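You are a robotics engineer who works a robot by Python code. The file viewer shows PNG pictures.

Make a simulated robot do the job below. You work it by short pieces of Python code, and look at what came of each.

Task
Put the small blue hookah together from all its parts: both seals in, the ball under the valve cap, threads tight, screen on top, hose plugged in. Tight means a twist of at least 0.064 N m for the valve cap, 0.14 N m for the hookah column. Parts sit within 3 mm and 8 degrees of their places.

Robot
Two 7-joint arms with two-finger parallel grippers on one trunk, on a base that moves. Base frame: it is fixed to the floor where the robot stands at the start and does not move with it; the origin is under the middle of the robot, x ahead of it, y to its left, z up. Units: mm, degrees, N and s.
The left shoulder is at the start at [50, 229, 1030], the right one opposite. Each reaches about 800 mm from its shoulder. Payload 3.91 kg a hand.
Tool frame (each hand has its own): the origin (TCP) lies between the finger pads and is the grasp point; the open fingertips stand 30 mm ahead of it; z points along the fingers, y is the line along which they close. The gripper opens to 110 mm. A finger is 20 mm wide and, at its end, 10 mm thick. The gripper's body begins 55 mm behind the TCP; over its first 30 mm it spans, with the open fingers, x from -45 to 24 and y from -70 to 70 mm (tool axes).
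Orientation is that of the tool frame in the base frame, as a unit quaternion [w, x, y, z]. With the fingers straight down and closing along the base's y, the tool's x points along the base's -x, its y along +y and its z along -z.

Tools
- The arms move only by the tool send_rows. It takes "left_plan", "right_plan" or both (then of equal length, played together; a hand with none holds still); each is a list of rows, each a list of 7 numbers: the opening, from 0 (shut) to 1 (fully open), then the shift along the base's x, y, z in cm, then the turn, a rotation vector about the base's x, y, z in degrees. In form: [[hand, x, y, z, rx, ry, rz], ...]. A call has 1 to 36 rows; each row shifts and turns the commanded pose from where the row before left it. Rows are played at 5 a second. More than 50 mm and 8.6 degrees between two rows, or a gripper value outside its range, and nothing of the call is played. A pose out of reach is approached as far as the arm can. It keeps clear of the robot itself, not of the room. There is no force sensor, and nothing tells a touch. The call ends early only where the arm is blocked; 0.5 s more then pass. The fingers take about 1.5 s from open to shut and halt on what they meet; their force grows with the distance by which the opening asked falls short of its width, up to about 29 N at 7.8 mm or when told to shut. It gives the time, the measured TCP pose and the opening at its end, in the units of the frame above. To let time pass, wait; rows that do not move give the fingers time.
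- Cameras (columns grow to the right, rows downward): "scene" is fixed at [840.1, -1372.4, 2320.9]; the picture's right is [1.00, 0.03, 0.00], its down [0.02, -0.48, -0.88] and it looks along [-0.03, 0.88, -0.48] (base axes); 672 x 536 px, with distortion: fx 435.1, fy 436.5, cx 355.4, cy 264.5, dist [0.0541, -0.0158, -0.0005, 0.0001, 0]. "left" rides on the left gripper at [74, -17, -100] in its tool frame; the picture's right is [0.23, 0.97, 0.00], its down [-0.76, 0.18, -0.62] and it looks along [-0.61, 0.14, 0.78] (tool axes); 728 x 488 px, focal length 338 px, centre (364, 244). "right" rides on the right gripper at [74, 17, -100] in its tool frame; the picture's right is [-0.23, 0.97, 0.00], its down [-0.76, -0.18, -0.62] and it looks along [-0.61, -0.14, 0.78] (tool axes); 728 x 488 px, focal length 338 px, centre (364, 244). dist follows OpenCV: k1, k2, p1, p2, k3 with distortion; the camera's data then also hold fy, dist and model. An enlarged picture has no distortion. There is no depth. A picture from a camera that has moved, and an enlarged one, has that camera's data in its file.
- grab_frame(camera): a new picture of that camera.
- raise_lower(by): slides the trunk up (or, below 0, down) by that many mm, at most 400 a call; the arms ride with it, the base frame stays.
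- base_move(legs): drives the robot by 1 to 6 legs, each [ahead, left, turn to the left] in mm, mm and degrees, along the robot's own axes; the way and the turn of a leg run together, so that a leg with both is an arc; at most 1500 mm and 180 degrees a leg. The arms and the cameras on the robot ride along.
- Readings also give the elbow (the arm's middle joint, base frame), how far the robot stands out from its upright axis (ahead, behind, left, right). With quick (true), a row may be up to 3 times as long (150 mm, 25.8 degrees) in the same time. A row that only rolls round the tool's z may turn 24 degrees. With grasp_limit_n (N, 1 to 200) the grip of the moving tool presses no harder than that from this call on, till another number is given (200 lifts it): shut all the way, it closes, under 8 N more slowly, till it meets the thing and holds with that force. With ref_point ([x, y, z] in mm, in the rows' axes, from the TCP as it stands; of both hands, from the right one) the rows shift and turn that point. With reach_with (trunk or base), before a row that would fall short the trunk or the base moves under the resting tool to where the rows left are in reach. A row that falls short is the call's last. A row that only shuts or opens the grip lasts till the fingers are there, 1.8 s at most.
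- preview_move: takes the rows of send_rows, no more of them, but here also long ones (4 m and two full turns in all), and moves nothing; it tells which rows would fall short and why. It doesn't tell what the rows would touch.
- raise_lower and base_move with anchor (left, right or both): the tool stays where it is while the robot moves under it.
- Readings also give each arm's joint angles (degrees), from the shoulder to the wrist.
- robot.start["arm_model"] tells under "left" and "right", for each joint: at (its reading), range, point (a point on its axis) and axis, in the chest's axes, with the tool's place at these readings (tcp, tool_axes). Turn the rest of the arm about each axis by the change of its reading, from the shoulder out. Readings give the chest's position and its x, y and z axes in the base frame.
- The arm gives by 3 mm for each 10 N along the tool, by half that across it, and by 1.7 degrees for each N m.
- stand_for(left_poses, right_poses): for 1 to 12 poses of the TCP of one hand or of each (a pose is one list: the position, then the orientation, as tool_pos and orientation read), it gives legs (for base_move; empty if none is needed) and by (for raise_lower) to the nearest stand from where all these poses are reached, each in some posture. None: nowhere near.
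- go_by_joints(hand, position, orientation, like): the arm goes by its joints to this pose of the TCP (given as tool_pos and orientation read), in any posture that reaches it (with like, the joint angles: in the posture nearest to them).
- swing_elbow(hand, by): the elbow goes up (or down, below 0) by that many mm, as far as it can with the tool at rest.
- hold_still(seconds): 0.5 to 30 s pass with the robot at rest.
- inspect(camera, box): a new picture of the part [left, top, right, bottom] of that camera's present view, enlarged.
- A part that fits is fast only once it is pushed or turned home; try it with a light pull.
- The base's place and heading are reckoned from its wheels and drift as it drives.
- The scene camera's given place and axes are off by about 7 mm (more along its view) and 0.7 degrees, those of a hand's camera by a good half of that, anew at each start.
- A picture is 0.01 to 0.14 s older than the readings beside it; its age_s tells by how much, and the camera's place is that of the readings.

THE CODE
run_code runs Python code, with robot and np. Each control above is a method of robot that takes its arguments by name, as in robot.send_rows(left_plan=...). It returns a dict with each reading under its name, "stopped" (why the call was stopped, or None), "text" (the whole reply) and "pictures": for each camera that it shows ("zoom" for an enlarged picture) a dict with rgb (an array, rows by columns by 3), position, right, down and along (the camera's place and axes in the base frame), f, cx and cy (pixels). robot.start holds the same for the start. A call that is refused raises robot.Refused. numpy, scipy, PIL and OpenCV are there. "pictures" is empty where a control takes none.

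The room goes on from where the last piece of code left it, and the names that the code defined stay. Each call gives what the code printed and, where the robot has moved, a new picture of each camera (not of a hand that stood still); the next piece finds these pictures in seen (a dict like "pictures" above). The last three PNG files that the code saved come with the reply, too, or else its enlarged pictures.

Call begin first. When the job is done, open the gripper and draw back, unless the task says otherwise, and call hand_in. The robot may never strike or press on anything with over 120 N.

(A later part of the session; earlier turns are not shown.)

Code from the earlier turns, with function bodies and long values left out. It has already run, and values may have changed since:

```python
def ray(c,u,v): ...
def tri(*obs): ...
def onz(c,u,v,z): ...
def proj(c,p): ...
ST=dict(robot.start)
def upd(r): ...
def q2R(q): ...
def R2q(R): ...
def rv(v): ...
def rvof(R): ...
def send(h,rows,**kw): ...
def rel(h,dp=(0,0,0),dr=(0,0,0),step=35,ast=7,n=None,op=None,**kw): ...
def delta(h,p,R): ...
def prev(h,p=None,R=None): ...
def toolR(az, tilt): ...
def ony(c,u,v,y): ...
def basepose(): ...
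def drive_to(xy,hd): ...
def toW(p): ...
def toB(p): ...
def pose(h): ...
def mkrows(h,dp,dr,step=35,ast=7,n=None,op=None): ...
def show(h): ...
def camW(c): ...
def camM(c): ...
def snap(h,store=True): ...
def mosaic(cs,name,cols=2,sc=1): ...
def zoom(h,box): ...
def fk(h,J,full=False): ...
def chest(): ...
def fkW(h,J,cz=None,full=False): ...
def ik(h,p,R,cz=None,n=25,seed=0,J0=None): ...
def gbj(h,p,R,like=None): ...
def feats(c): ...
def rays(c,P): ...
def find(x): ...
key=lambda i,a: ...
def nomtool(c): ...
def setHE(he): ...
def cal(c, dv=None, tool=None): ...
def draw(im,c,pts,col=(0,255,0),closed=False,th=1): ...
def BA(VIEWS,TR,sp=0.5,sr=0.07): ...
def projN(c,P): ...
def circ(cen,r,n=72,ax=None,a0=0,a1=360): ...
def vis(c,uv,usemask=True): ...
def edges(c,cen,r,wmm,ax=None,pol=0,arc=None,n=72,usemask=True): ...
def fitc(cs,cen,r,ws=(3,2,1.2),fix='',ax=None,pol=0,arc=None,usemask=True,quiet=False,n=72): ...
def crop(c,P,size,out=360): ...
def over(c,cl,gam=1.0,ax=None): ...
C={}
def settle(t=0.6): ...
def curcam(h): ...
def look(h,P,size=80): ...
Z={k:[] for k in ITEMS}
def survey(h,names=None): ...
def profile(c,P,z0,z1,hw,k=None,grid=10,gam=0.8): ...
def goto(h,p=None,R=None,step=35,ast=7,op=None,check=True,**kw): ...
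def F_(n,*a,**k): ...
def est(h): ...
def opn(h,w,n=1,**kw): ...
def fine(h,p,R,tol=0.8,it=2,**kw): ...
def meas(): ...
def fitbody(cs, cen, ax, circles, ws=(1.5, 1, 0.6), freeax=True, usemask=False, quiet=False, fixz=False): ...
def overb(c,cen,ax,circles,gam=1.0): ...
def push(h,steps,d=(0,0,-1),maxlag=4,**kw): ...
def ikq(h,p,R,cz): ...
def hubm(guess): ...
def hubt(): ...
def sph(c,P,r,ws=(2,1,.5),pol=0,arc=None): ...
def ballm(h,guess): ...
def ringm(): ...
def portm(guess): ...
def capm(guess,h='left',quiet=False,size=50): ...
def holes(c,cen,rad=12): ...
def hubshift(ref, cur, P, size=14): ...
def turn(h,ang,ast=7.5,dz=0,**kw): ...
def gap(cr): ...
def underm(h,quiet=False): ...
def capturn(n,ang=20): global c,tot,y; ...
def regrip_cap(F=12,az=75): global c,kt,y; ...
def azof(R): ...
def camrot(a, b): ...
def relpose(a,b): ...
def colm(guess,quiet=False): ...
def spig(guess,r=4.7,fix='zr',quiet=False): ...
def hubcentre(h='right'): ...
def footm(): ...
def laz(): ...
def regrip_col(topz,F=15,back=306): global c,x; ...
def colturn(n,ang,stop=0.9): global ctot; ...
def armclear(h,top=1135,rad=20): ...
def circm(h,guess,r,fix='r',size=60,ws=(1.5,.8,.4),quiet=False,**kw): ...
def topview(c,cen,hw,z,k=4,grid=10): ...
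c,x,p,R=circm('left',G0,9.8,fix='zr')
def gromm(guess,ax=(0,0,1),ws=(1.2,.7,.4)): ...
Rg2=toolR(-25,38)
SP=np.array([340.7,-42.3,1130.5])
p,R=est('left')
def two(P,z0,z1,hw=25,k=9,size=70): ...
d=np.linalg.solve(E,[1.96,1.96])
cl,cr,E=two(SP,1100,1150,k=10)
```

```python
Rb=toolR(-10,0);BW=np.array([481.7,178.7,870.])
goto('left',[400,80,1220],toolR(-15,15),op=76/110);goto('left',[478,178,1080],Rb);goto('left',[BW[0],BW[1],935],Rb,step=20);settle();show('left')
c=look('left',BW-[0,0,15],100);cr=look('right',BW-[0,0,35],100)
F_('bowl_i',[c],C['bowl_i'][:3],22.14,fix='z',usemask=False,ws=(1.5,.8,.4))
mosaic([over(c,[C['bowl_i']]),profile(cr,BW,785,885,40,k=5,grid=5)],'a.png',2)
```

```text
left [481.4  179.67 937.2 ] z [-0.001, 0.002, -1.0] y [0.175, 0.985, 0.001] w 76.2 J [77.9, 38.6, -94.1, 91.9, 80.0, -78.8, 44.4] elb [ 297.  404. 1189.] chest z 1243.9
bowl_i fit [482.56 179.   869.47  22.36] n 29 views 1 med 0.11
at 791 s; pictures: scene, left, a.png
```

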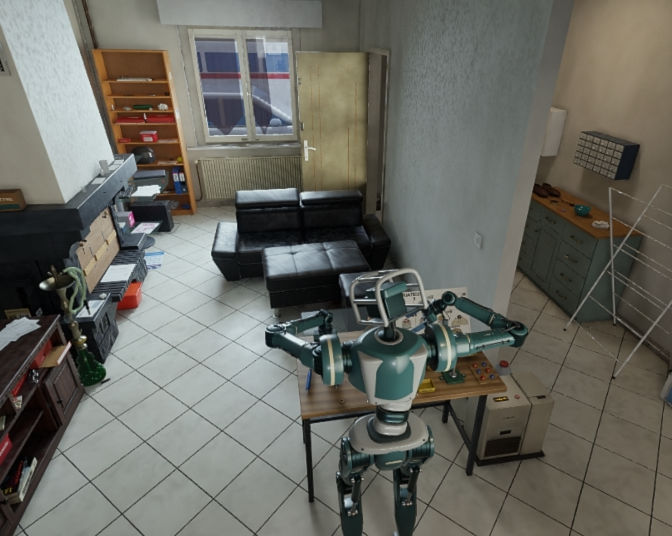

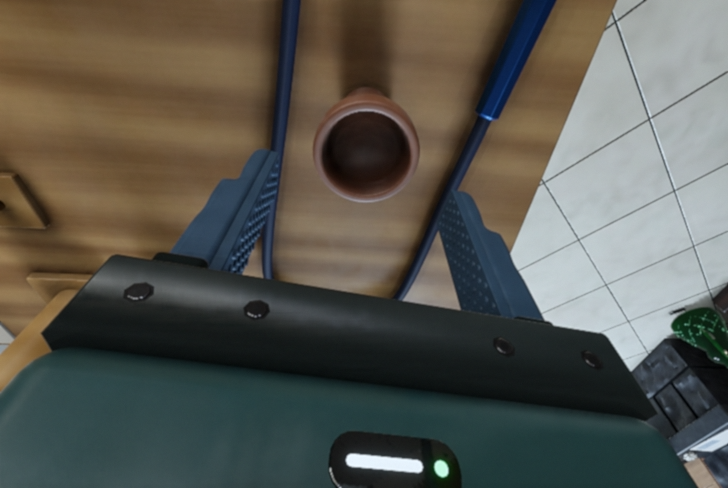

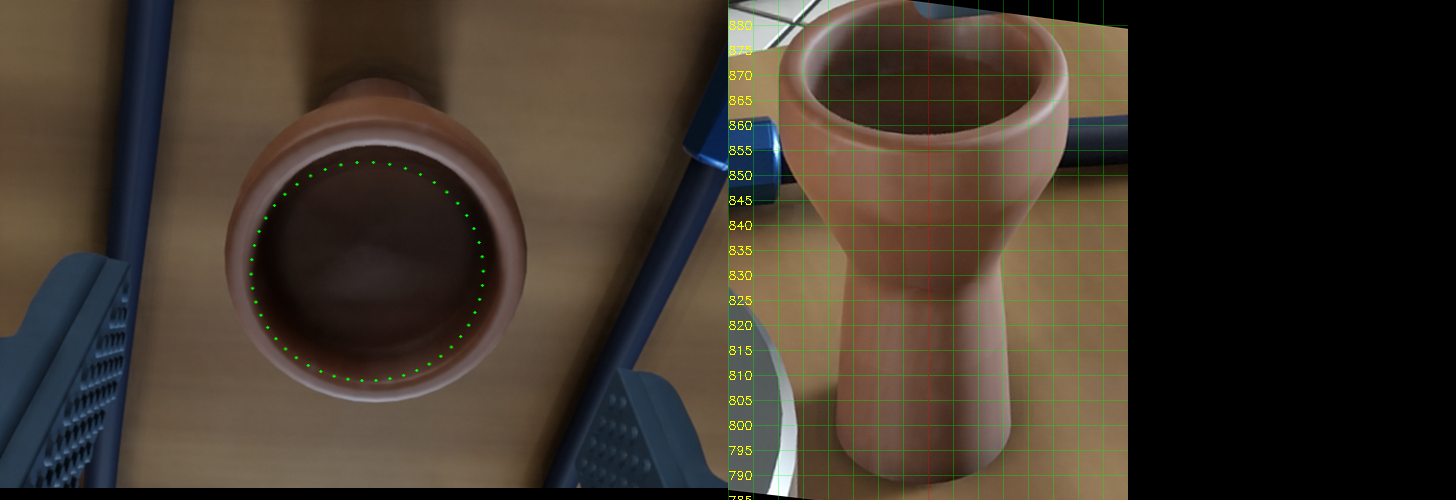

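```python
g=onz(c,376,258,868.5);F_('bowl_o',[c],g,28.8,fix='z',usemask=False,ws=(1.2,.8,.4),arc=(-1.1,0.3),n=144);im0=over(c,[C['bowl_o']]);rb=C['bowl_o'][3]
p,R=est('left');rel('left',np.r_[C['bowl_o'][:2],895]-p,rvof(Rb@R.T),step=10);settle()
c,x,p,R=circm('left',C['bowl_o'][:3],rb,fix='zr',size=90,arc=(-1.1,0.3),n=144)
rel('left',np.r_[x[:2],882]-p+0.27*R[:,1],step=5,op=70/110);settle()
c,x,p,R=circm('left',x[:3],rb,fix='zr',size=90,arc=(-1.1,0.3),n=144)
mosaic([im0,over(c,[x])],'a.png',2)
```

```text
Traceback (most recent call last):
  File "code113", line 2, in <module>
    g=onz(c,376,258,868.5);F_('bowl_o',[c],g,28.8,fix='z',usemask=False,ws=(1.2,.8,.4),arc=(-1.1,0.3),n=144);im0=over(c,[C['bowl_o']]);rb=C['bowl_o'][3]
                           ~~^^^^^^^^^^^^^^^^^^^^^^^^^^^^^^^^^^^^^^^^^^^^^^^^^^^^^^^^^^^^^^^^^^^^^^^^^^^^^^^
TypeError: F_() got multiple values for argument 'n'
at 791 s; pictures: none, as the robot has not moved
```

```python
g=onz(c,376,258,868.5);C['bowl_o']=fitc([c],g,28.8,fix='z',usemask=False,ws=(1.2,.8,.4),arc=(-1.1,0.3),n=144);im0=over(c,[C['bowl_o']]);rb=C['bowl_o'][3]
p,R=est('left');rel('left',np.r_[C['bowl_o'][:2],895]-p,rvof(Rb@R.T),step=10);settle()
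c,x,p,R=circm('left',C['bowl_o'][:3],rb,fix='zr',size=90,arc=(-1.1,0.3),n=144)
rel('left',np.r_[x[:2],882]-p+0.27*R[:,1],step=5,op=70/110);settle()
c,x,p,R=circm('left',x[:3],rb,fix='zr',size=90,arc=(-1.1,0.3),n=144)
mosaic([im0,over(c,[x])],'a.png',2)
```

```text
fit [478.96 180.53 868.5   28.77] n 45 views 1 med 0.14
circle [480.66 179.41 868.5   28.77] tool [-2.05  0.34 27.05] tcp [478.63 179.38 895.55] w 76.2
circle [481.06 179.4  868.5   28.77] tool [-1.26  0.99 14.33] tcp [479.66 178.61 882.83] w 70.2
at 794 s; pictures: scene, left, a.png
```

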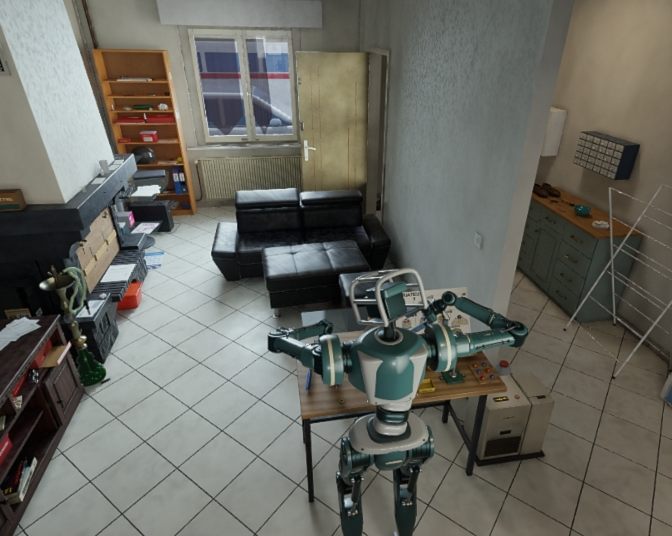

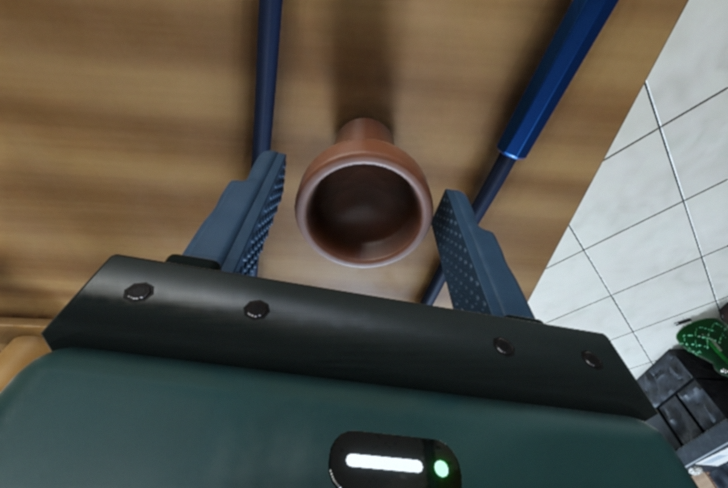

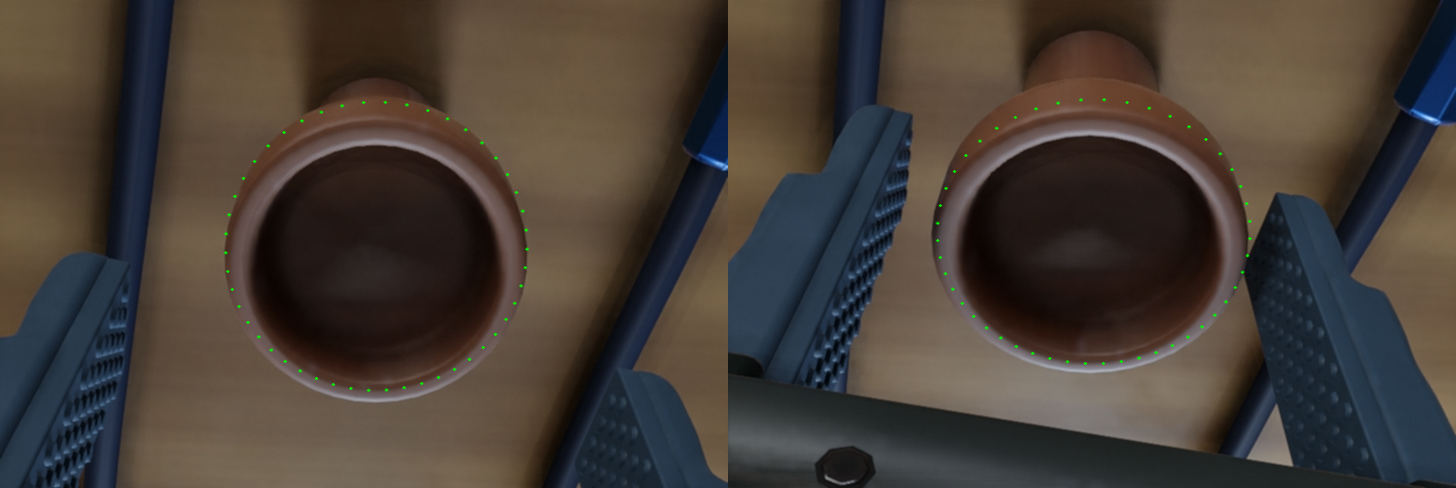

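```python
rel('left',-2.3*R[:,0]+0.7*R[:,1]+[0,0,-0.8]);settle()
opn('left',0,grasp_limit_n=25);settle(1.2);p,R=est('left');print(p,ST['left_grip_width']);c0=look('left',p-[0,0,25],100)
rel('left',(0,0,20),step=4);settle();p,R=est('left');print(p,ST['left_grip_width']);c=look('left',p-[0,0,25],100)
mosaic([c0,c],'a.png',2)
```

```text
[482.3  179.56 880.97] 56.7
[482.34 179.51 902.09] 56.7
at 800 s; pictures: scene, left, a.png
```

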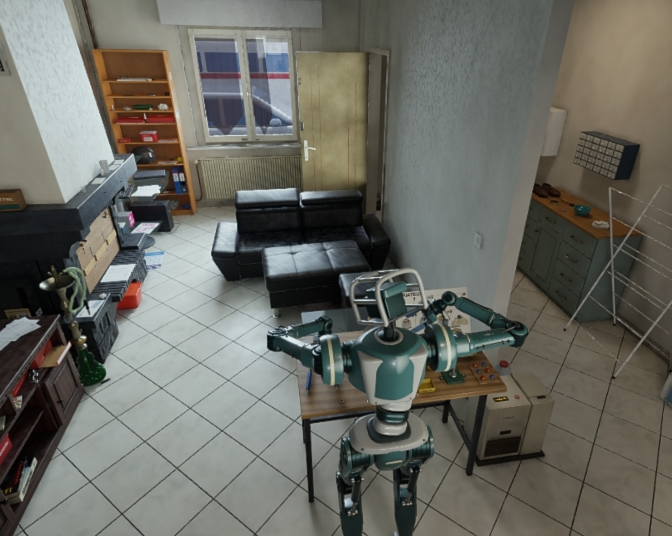

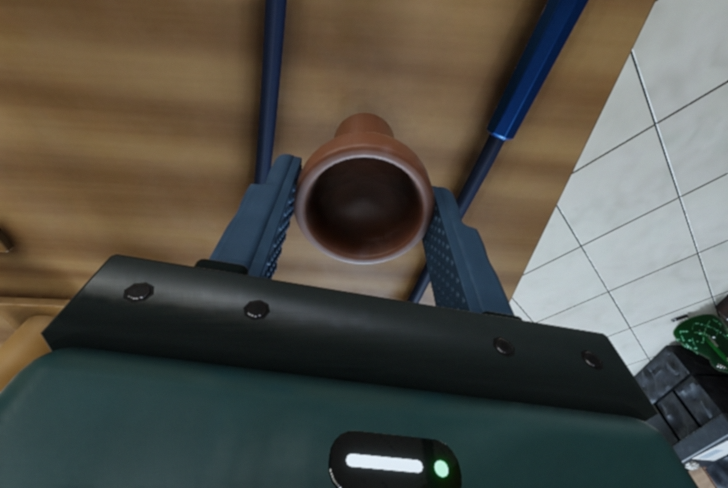

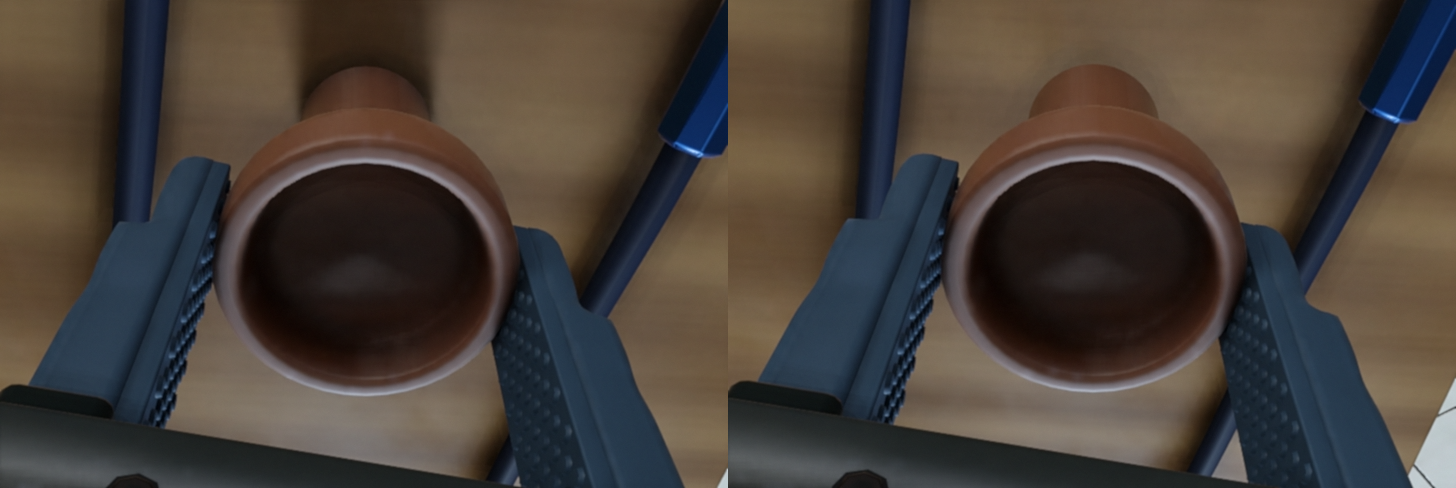

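```python
SP=np.array([340.9,-42.8,1130.5])
goto('left',[470,170,1080],Rb,step=22);goto('left',[400,90,1245],Rb,step=22);goto('left',[SP[0],SP[1],1243],Rb,step=15);settle();show('left')
p,R=est('left');rel('left',SP+[0,0,82.5+12]-p,rvof(Rb@R.T),step=5);settle();p,R=est('left');print(p,R[:,2])
cl,cr,E=two(SP,1100,1200,hw=35,k=8,size=110)
c=look('left',SP,60);mosaic([over(c,[np.r_[SP[:2],1114.5,14],np.r_[(p+R@[0,0,82]),17.2]])],'b.png',1)
```

```text
left [ 338.9   -43.58 1243.2 ] z [0.002, 0.001, -1.0] y [0.178, 0.984, 0.001] w 56.7 J [116.5, 8.2, -82.8, 95.3, 117.4, -97.8, 80.2] elb [ 324.  251. 1384.] chest z 1243.3
[ 341.79  -42.57 1224.55] [ 0.  0. -1.]
right-of-picture dirs [array([ 0.05, -1.  ]), array([ 0.99, -0.15])]
at 809 s; pictures: scene, left, a.png, b.png
```

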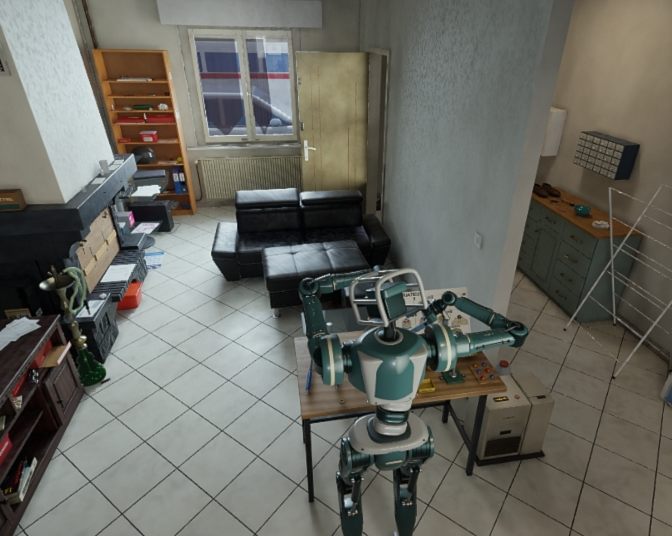

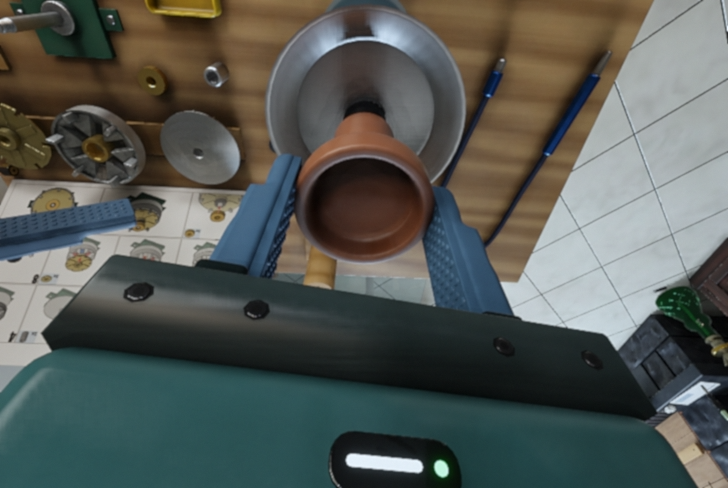

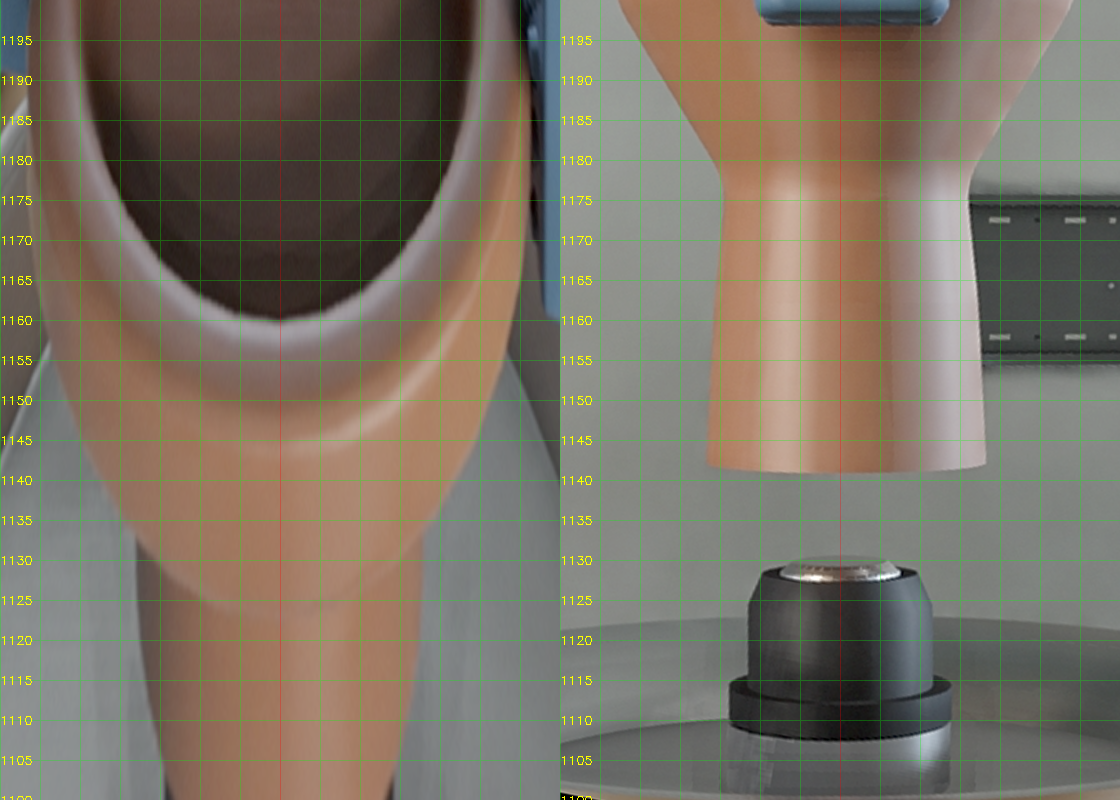

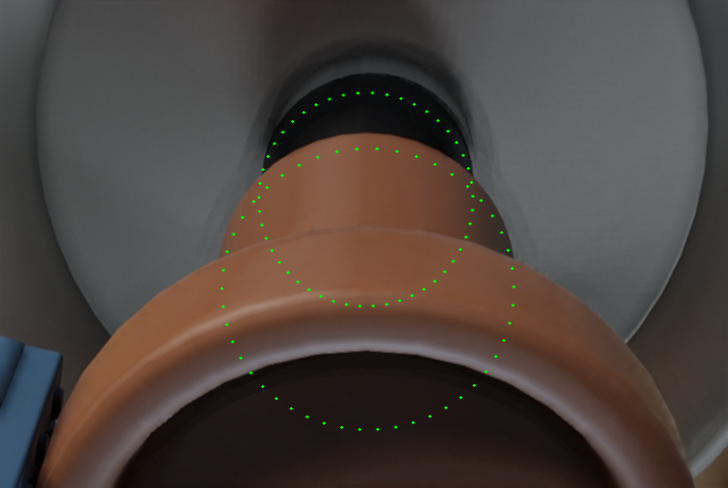

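```python
rel('left',(-0.75,0.1,-10),step=4);settle()
cr0=look('right',SP,70)
push('left',[3,3,3,3,3,2,2,2,2,2,2],maxlag=6)
cr=look('right',SP,70)
mosaic([profile(cr0,SP,1100,1160,30,k=9,grid=5),profile(cr,SP,1100,1160,30,k=9,grid=5)],'a.png',2)
```

```text
cmd 3.0 lag -1.3 [ 341.07  -42.65 1211.  ] [ 0.1  -0.01 -0.07] 56.7
cmd 6.0 lag -0.2 [ 341.32  -41.79 1209.15] [ 0.06 -0.   -0.11] 56.7
cmd 9.0 lag -0.6 [ 341.22  -41.72 1205.72] [0.08 0.04 0.04] 56.7
cmd 12.0 lag 0.3 [ 340.62  -42.63 1203.65] [ 0.06 -0.01 -0.06] 56.7
cmd 15.0 lag -0.7 [ 341.03  -42.42 1199.69] [ 0.02  0.01 -0.1 ] 56.7
cmd 17.0 lag -0.3 [ 340.66  -42.78 1198.07] [ 0.06 -0.04 -0.05] 56.7
cmd 19.0 lag 1.6 [ 340.67  -42.69 1197.92] [ 0.04 -0.04  0.04] 56.7
cmd 21.0 lag 3.7 [ 340.83  -42.45 1198.07] [ 0.09 -0.11  0.05] 56.7
cmd 23.0 lag 5.7 [ 340.61  -42.37 1198.03] [ 0.07 -0.13  0.05] 56.7
cmd 25.0 lag 7.4 [ 340.71  -43.01 1197.7 ] [ 0.02 -0.08 -0.04] 56.7
at 816 s; pictures: scene, left, a.png
```

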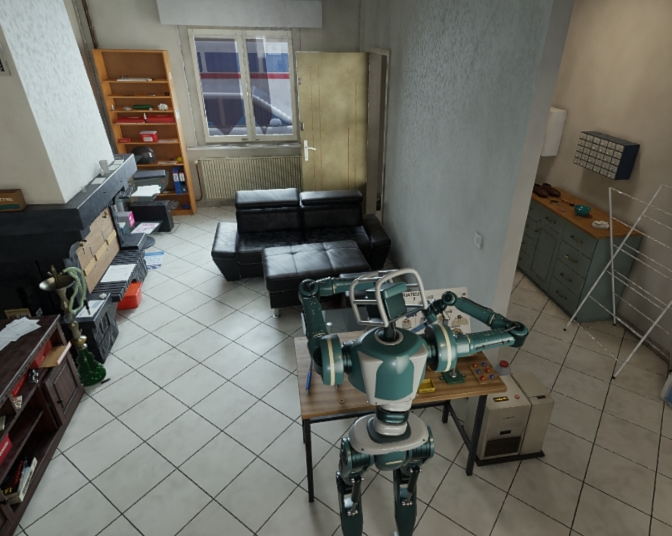

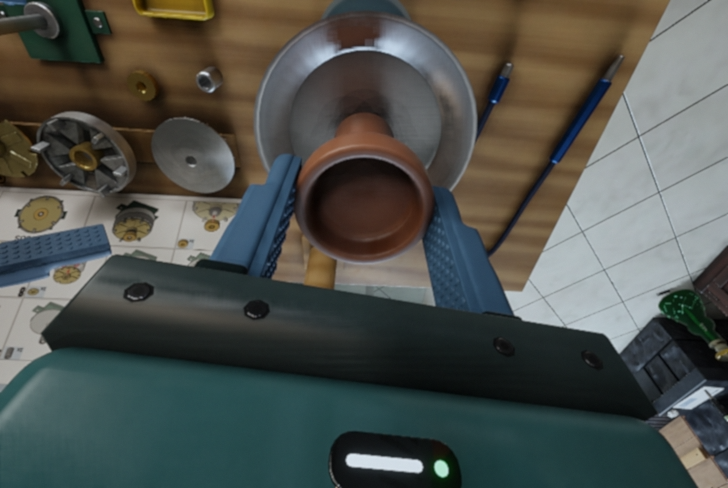

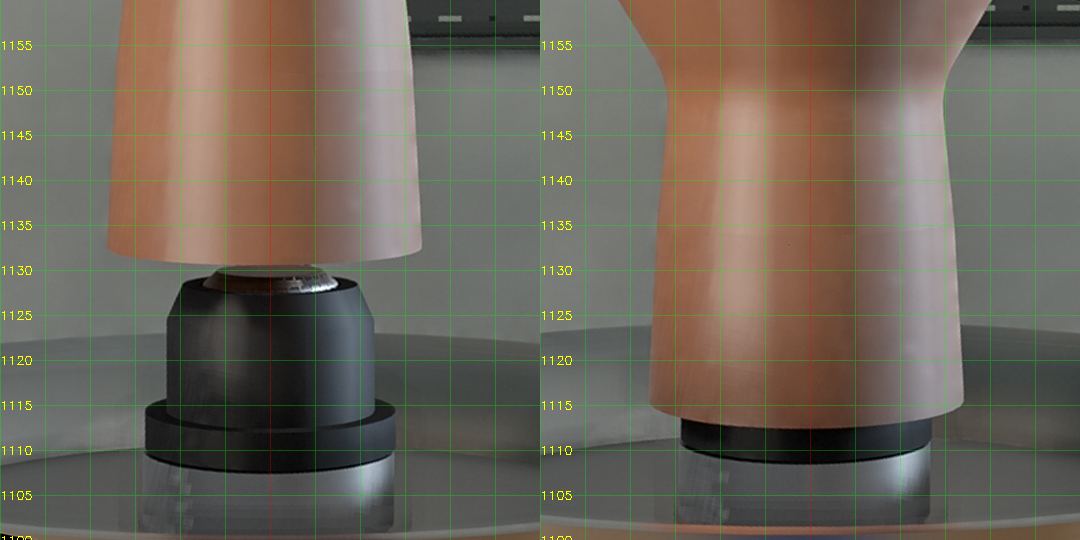

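```python
rel('left',(0,0,7),step=3);opn('left',76);settle(0.8);rel('left',(0,0,50),step=10);settle()
cB=look('left',[340.8,-42.6,1180],100)
goto('left',[430,130,1245],toolR(-15,10),op=30/110);goto('left',[520,120,1100],toolR(-20,25))
goto('right',[335,-225,1185],toolR(82,55))
upd(robot.raise_lower(by=-110));show('left');show('right')
Rs=toolR(-20,35);u=np.array([np.cos(np.radians(-20)),np.sin(np.radians(-20)),0]);S0_=np.array([663.3,10.05,808.9]);Ps=np.r_[(S0_-10.7*u)[:2],841.8]
goto('left',Ps-40*Rs[:,2]+[0,0,30],Rs,step=20);settle();show('left');print(armclear('left',1190,62))
c=look('left',S0_+[0,0,5],90);Z['screen'].append(c)
xs=fitc([c],S0_,32.1,fix='zr',usemask=False,ws=(1.5,.8,.4))
mosaic([cB,over(c,[xs]),profile(c,xs[:3],790,835,40,k=9,grid=5)],'a.png',2)
```

```text
left [518.83 120.26 991.7 ] z [0.398, -0.144, -0.906] y [0.338, 0.941, -0.001] w 29.6 J [97.2, 39.5, -93.3, 104.5, 77.5, -72.4, 47.9] elb [ 295.  409. 1161.] chest z 1131.9
right [ 334.49 -224.72 1077.  ] z [0.114, 0.812, -0.572] y [-0.99, 0.142, 0.003] w 109.9 J [66.7, 91.1, -55.4, 127.1, 138.7, -61.0, -53.0] elb [  62. -540. 1138.] chest z 1131.9
left [631.09  20.49 902.9 ] z [0.543, -0.198, -0.816] y [0.343, 0.939, 0.0] w 29.6 J [84.9, 16.5, -95.6, 73.2, 62.4, -55.0, 46.4] elb [ 347.  299. 1104.] chest z 1131.9
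[266, 148]
fit [663.43   9.21 808.9   32.1 ] n 70 views 1 med 0.08
at 829 s; pictures: scene, right, left, a.png
```

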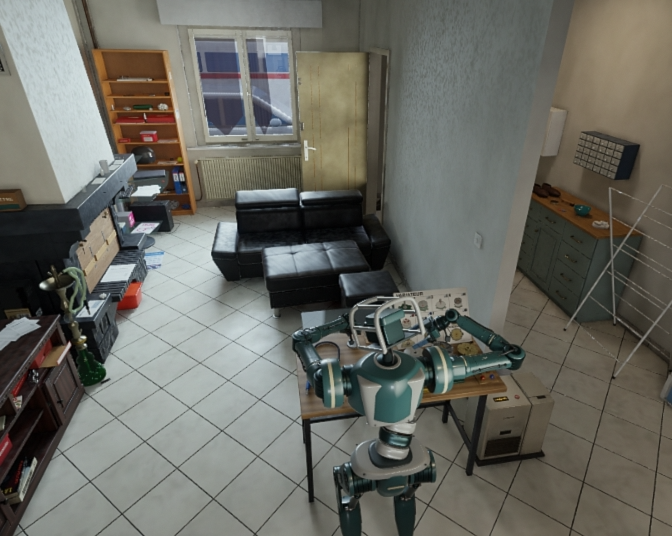

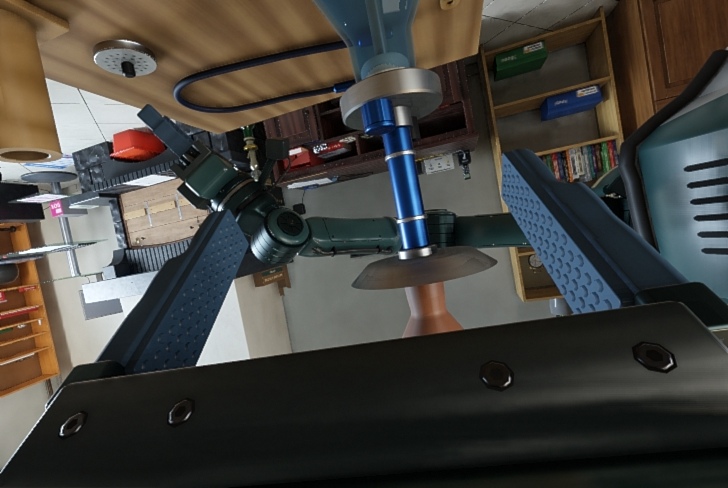

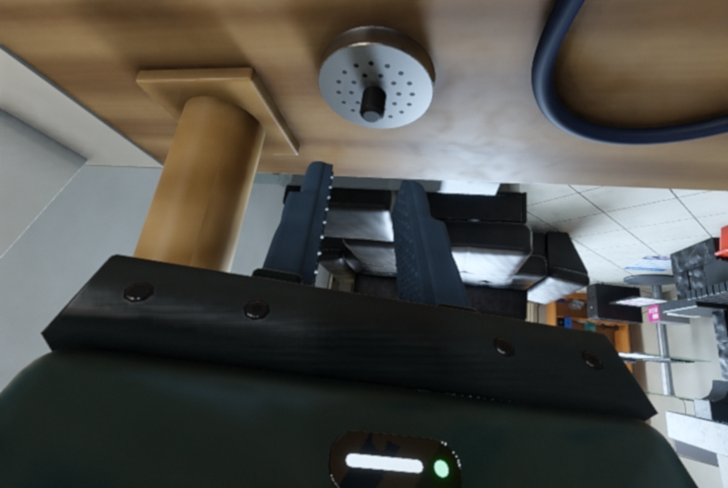

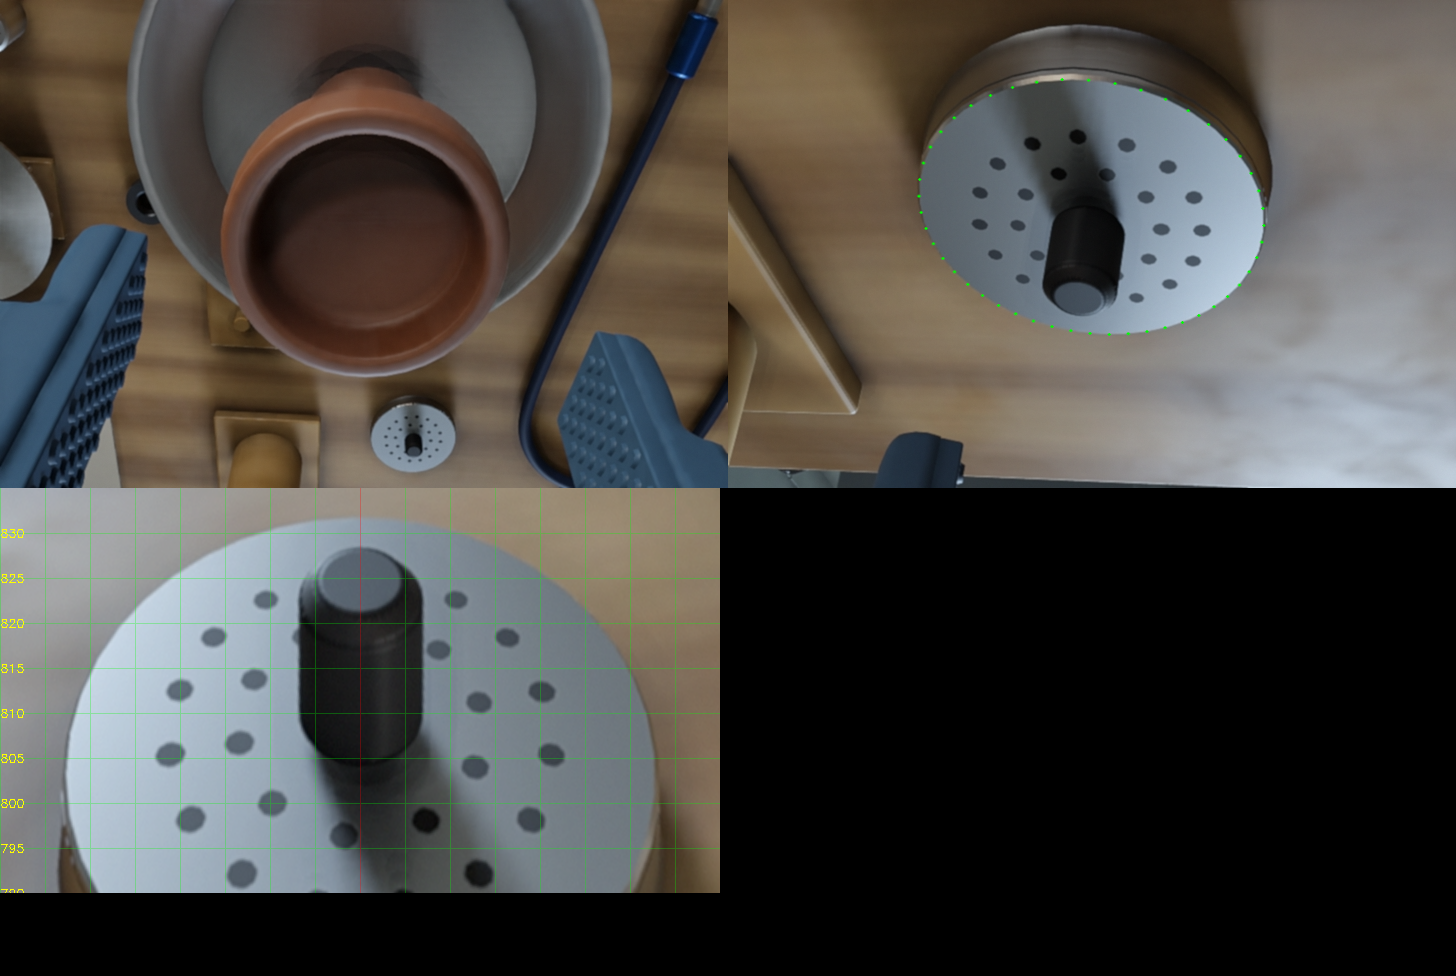

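```python
def scrm(guess,fix='zr'):
    c,x,p,R=circm('left',guess,32.1,fix=fix,size=90);return c,x,p,R
for dz in(18,5,0):
    p,R=est('left');c,x,p,R=scrm(S0_);lat=(x[:3]-p)@R[:,1]
    d=Ps+[0,0,dz]-p;d+=R[:,1]*(lat+0.27-d@R[:,1]);rel('left',d,rvof(Rs@R.T) if dz==18 else (0,0,0),step=8 if dz==18 else 4,op=26/110);settle()
c,x,p,R=scrm(S0_);print(p-Ps)
lat=(x[:3]-p)@R[:,1]+0.27
if abs(lat)>0.6: rel('left',R[:,1]*lat);settle()
opn('left',0,grasp_limit_n=25);settle(1.2)
SCR=[(0,32.1,0,None)]
p,R=est('left');c=look('left',S0_,90);cen,ax=fitbody([c],x[:3],[0,0,1],SCR);print(R.T@(cen-p),ST['left_grip_width']);sct=R.T@(cen-p)
rel('left',(0,0,20),step=4);settle();p,R=est('left');c=look('left',p+R@sct,90);cen,ax=fitbody([c],p+R@sct,[0,0,1],SCR);print(R.T@(cen-p),ST['left_grip_width']);sct=R.T@(cen-p);sca=R.T@ax
mosaic([overb(c,cen,ax,SCR)],'a.png',1)
```

```text
circle [663.41   9.21 808.9   32.1 ] tool [25.54  0.1  97.18] tcp [630.31  21.29 903.  ] w 29.6
circle [663.81   8.6  808.9   32.1 ] tool [19.6   0.47 48.09] tcp [653.06  12.15 859.59] w 25.6
circle [662.55   9.55 808.9   32.1 ] tool [11.69  0.45 37.03] tcp [651.7   13.15 846.01] w 25.6
circle [662.88   8.97 808.9   32.1 ] tool [10.45 -0.76 33.6 ] tcp [653.33  13.37 842.48] w 25.6
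[ 0.08 -0.34  0.68]
body [663.16   9.67 809.21] tilt xy deg [0.01 0.1 ] n 95 med 0.034
[10.6  -0.15 33.46] 12.5
body [663.18   9.72 828.85] tilt xy deg [-0.23 -0.53] n 92 med 0.047
[11.14 -0.59 32.72] 12.5
at 839 s; pictures: scene, left, a.png
```

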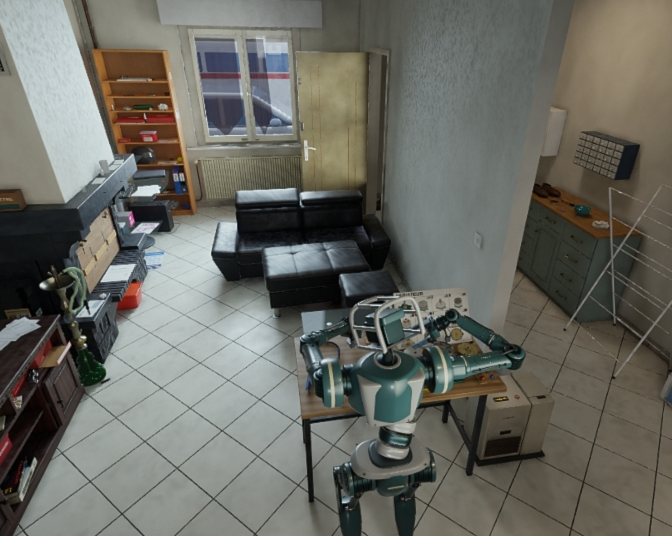

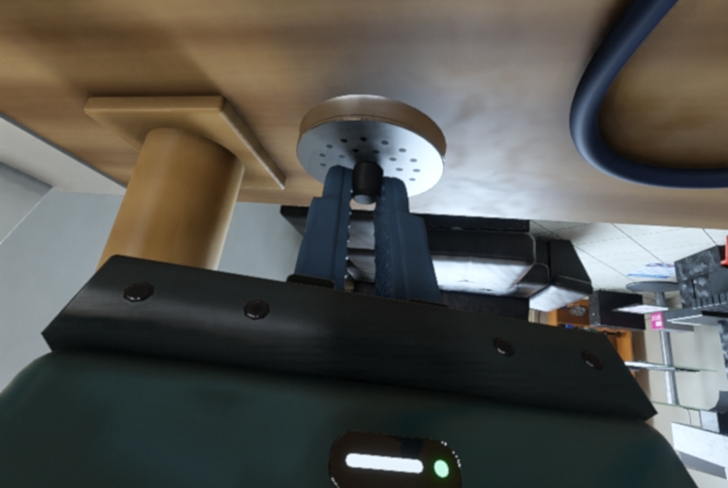

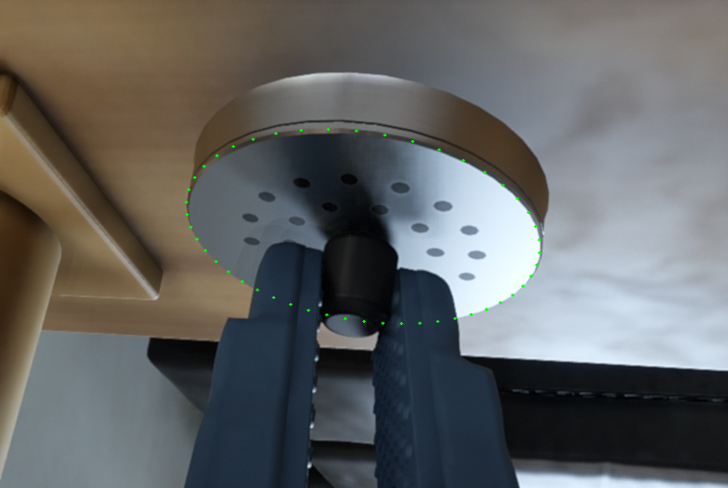

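```python
sct=np.array([10.7,-0.27,33.3])
goto('left',[630,40,950],Rs,step=20);goto('left',[540,110,1100],Rs,step=25)
upd(robot.raise_lower(by=125));show('left')
goto('right',[332,-205,1215],toolR(82,52));settle();show('right')
Rs2=toolR(-25,35);BT=np.array([340.8,-42.6,1186.5])
goto('left',[460,60,1265],Rs2,step=25)
goto('left',BT+[0,0,35]-Rs2@sct,Rs2,step=15);settle();show('left')
p,R=est('left');rel('left',BT+[0,0,17]-(p+R@sct),rvof(Rs2@R.T),step=5);settle();p,R=est('left');print(p+R@sct)
cl,cr,E=two(BT,1160,1215,hw=38,k=12,size=85)
```

```text
left [ 539.21  110.1  1224.4 ] z [0.543, -0.193, -0.817] y [0.346, 0.938, 0.009] w 12.5 J [105.3, 38.7, -87.3, 102.3, 79.1, -74.5, 46.0] elb [ 293.  405. 1323.] chest z 1256.1
right [ 332.98 -205.65 1216.6 ] z [0.116, 0.781, -0.614] y [-0.989, 0.145, -0.002] w 109.9 J [67.7, 86.0, -50.1, 128.8, 132.9, -63.6, -41.8] elb [  86. -539. 1252.] chest z 1256.1
left [ 331.63  -37.57 1255.1 ] z [0.524, -0.241, -0.817] y [0.423, 0.906, 0.004] w 12.5 J [118.2, 16.9, -79.9, 123.2, 87.3, -86.1, 84.8] elb [ 312.  299. 1403.] chest z 1254.5
[ 340.64  -44.   1202.65]
right-of-picture dirs [array([-0.3 , -0.95]), array([ 0.99, -0.15])]
at 852 s; pictures: scene, right, left, a.png
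```

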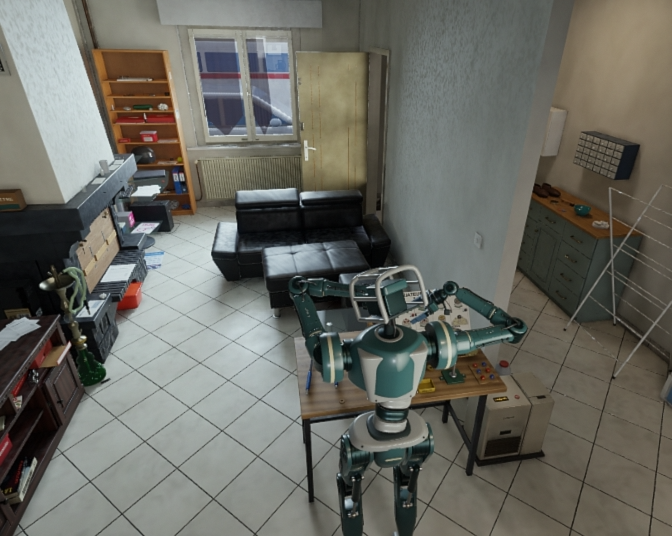

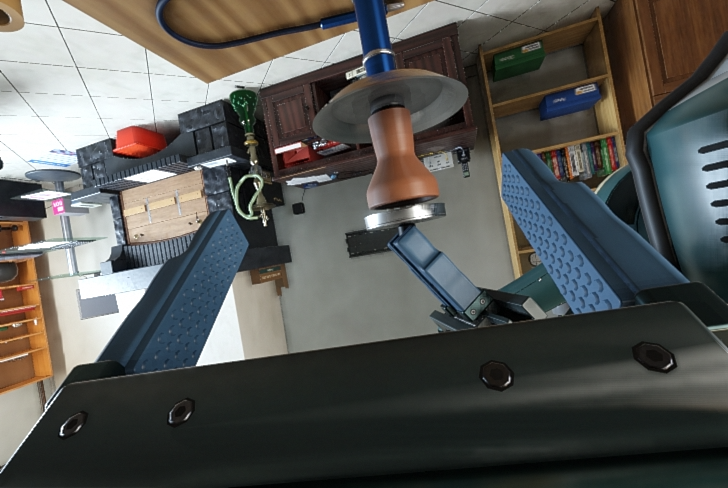

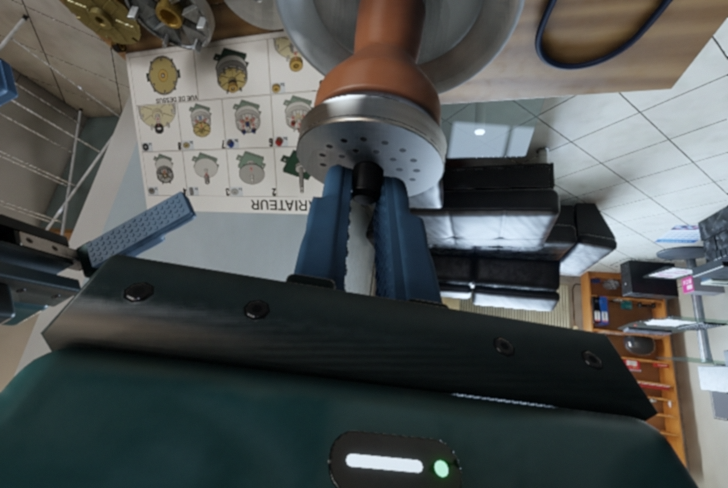

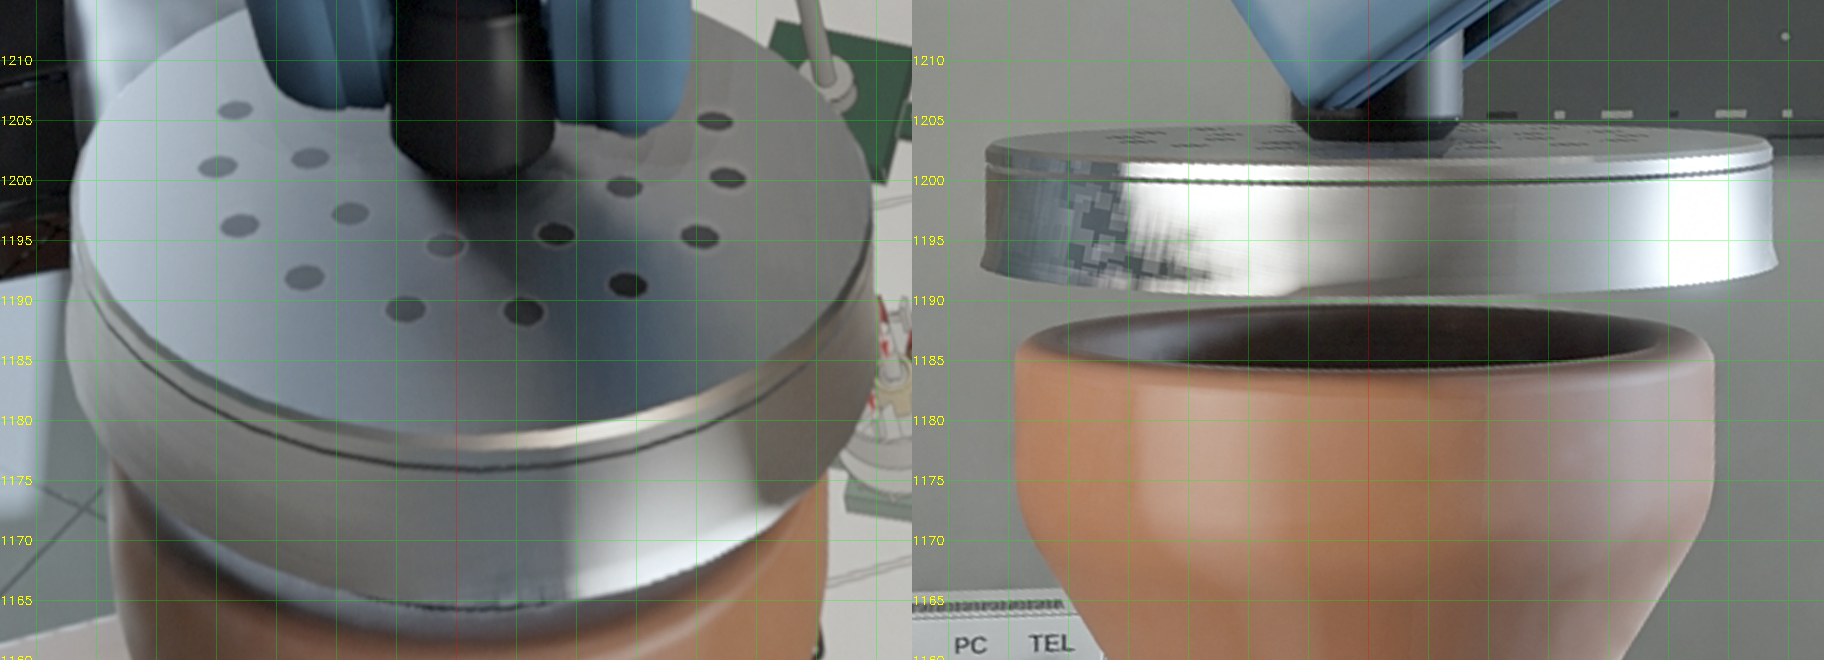

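```python
d=np.linalg.solve(E,[-0.3,-1.2]); print(d)
rel('left',(d[0],d[1],-3)); settle(0.6); show('left')
cl,cr,E=two(BT,1160,1215,hw=38,k=12,size=85)
```

```text
[-1.12  0.66]
left [ 330.17  -39.09 1233.7 ] z [0.517, -0.241, -0.821] y [0.423, 0.906, 0.0] w 12.5 J [116.3, 16.3, -81.9, 125.1, 84.7, -85.1, 86.9] elb [ 317.  297. 1391.] chest z 1254.5
right-of-picture dirs [array([-0.3 , -0.95]), array([ 0.99, -0.15])]
at 853 s; pictures: scene, left, a.png
```

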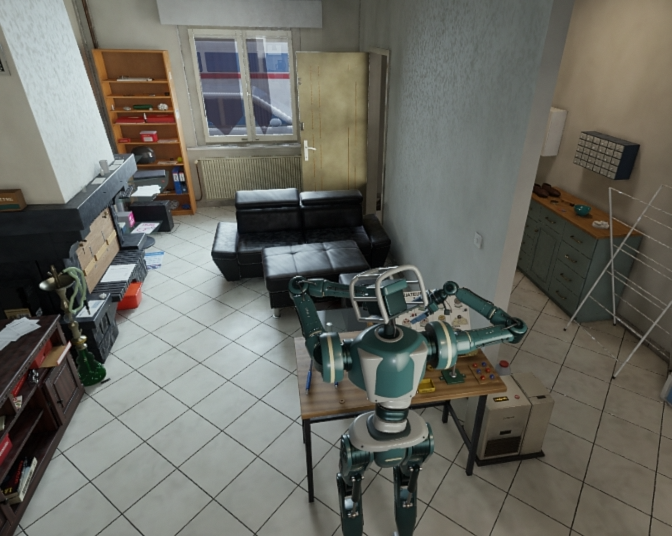

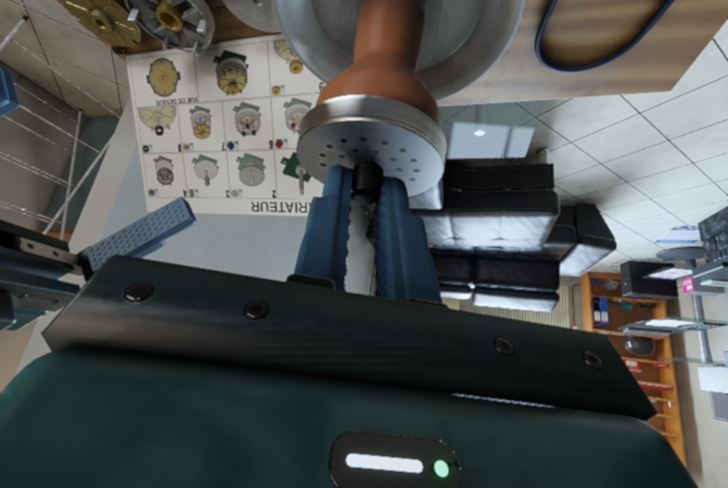

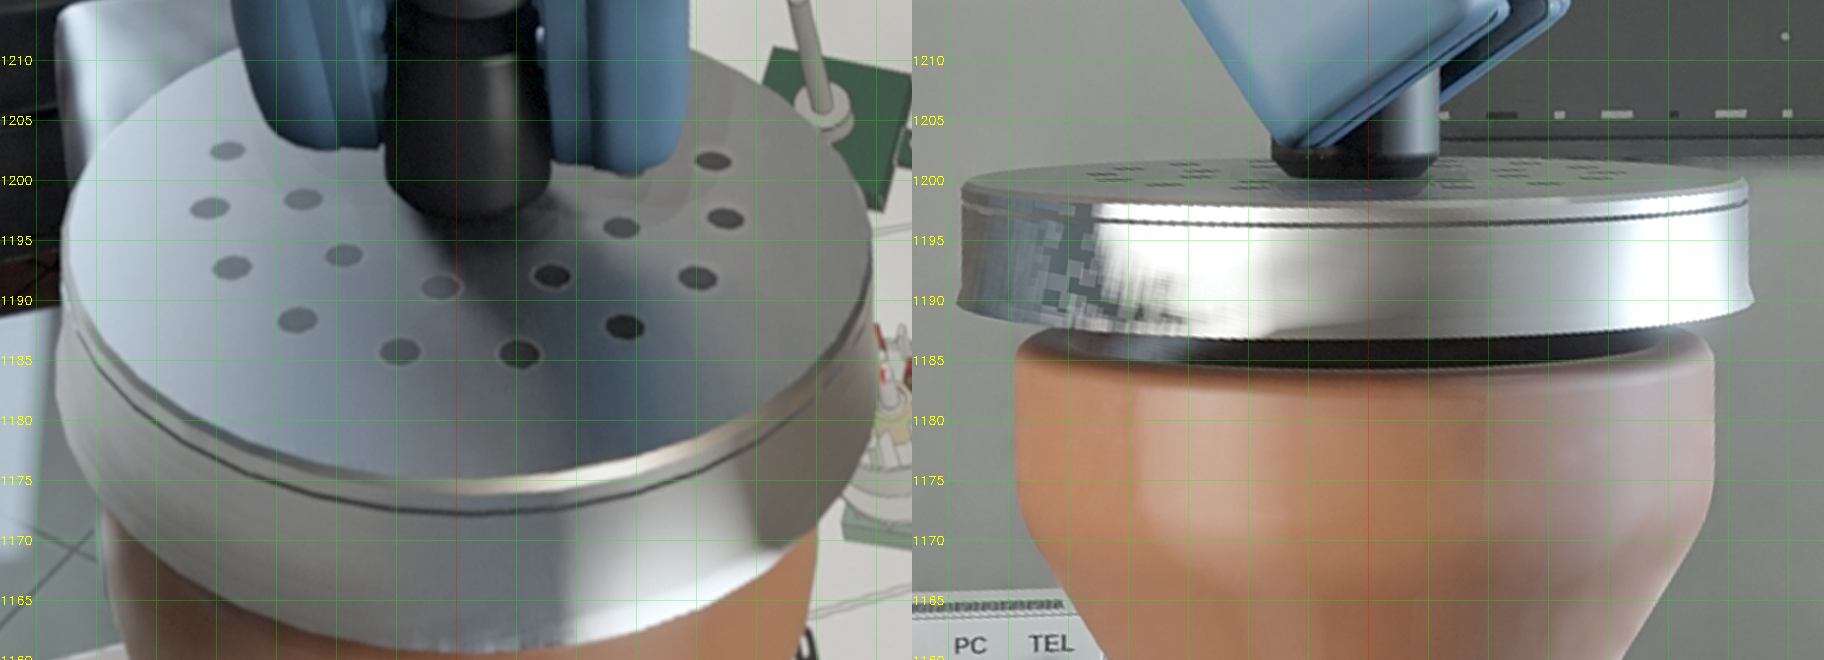

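```python
d=np.linalg.solve(E,[-0.4,0.6]); print(d)
rel('left',(d[0],d[1],-3)); settle(0.6); show('left')
push('left',[2,2,2])
cl,cr,E=two(BT,1160,1215,hw=38,k=12,size=85)
```

```text
[0.64 0.22]
left [ 330.32  -39.33 1229.7 ] z [0.515, -0.242, -0.822] y [0.424, 0.906, -0.001] w 12.5 J [116.1, 16.3, -82.3, 125.3, 84.2, -84.9, 87.3] elb [ 318.  293. 1386.] chest z 1254.5
cmd 2.0 lag 0.3 [ 330.01  -39.31 1228.39] [-0.08 -0.12  0.09] 12.5
cmd 4.0 lag 0.4 [ 331.14  -38.89 1226.4 ] [ 0.03 -0.06 -0.04] 12.5
cmd 6.0 lag 0.1 [ 331.12  -38.14 1224.11] [-0.11 -0.08 -0.02] 12.5
right-of-picture dirs [array([-0.31, -0.95]), array([ 0.99, -0.15])]
at 856 s; pictures: scene, left, a.png
```

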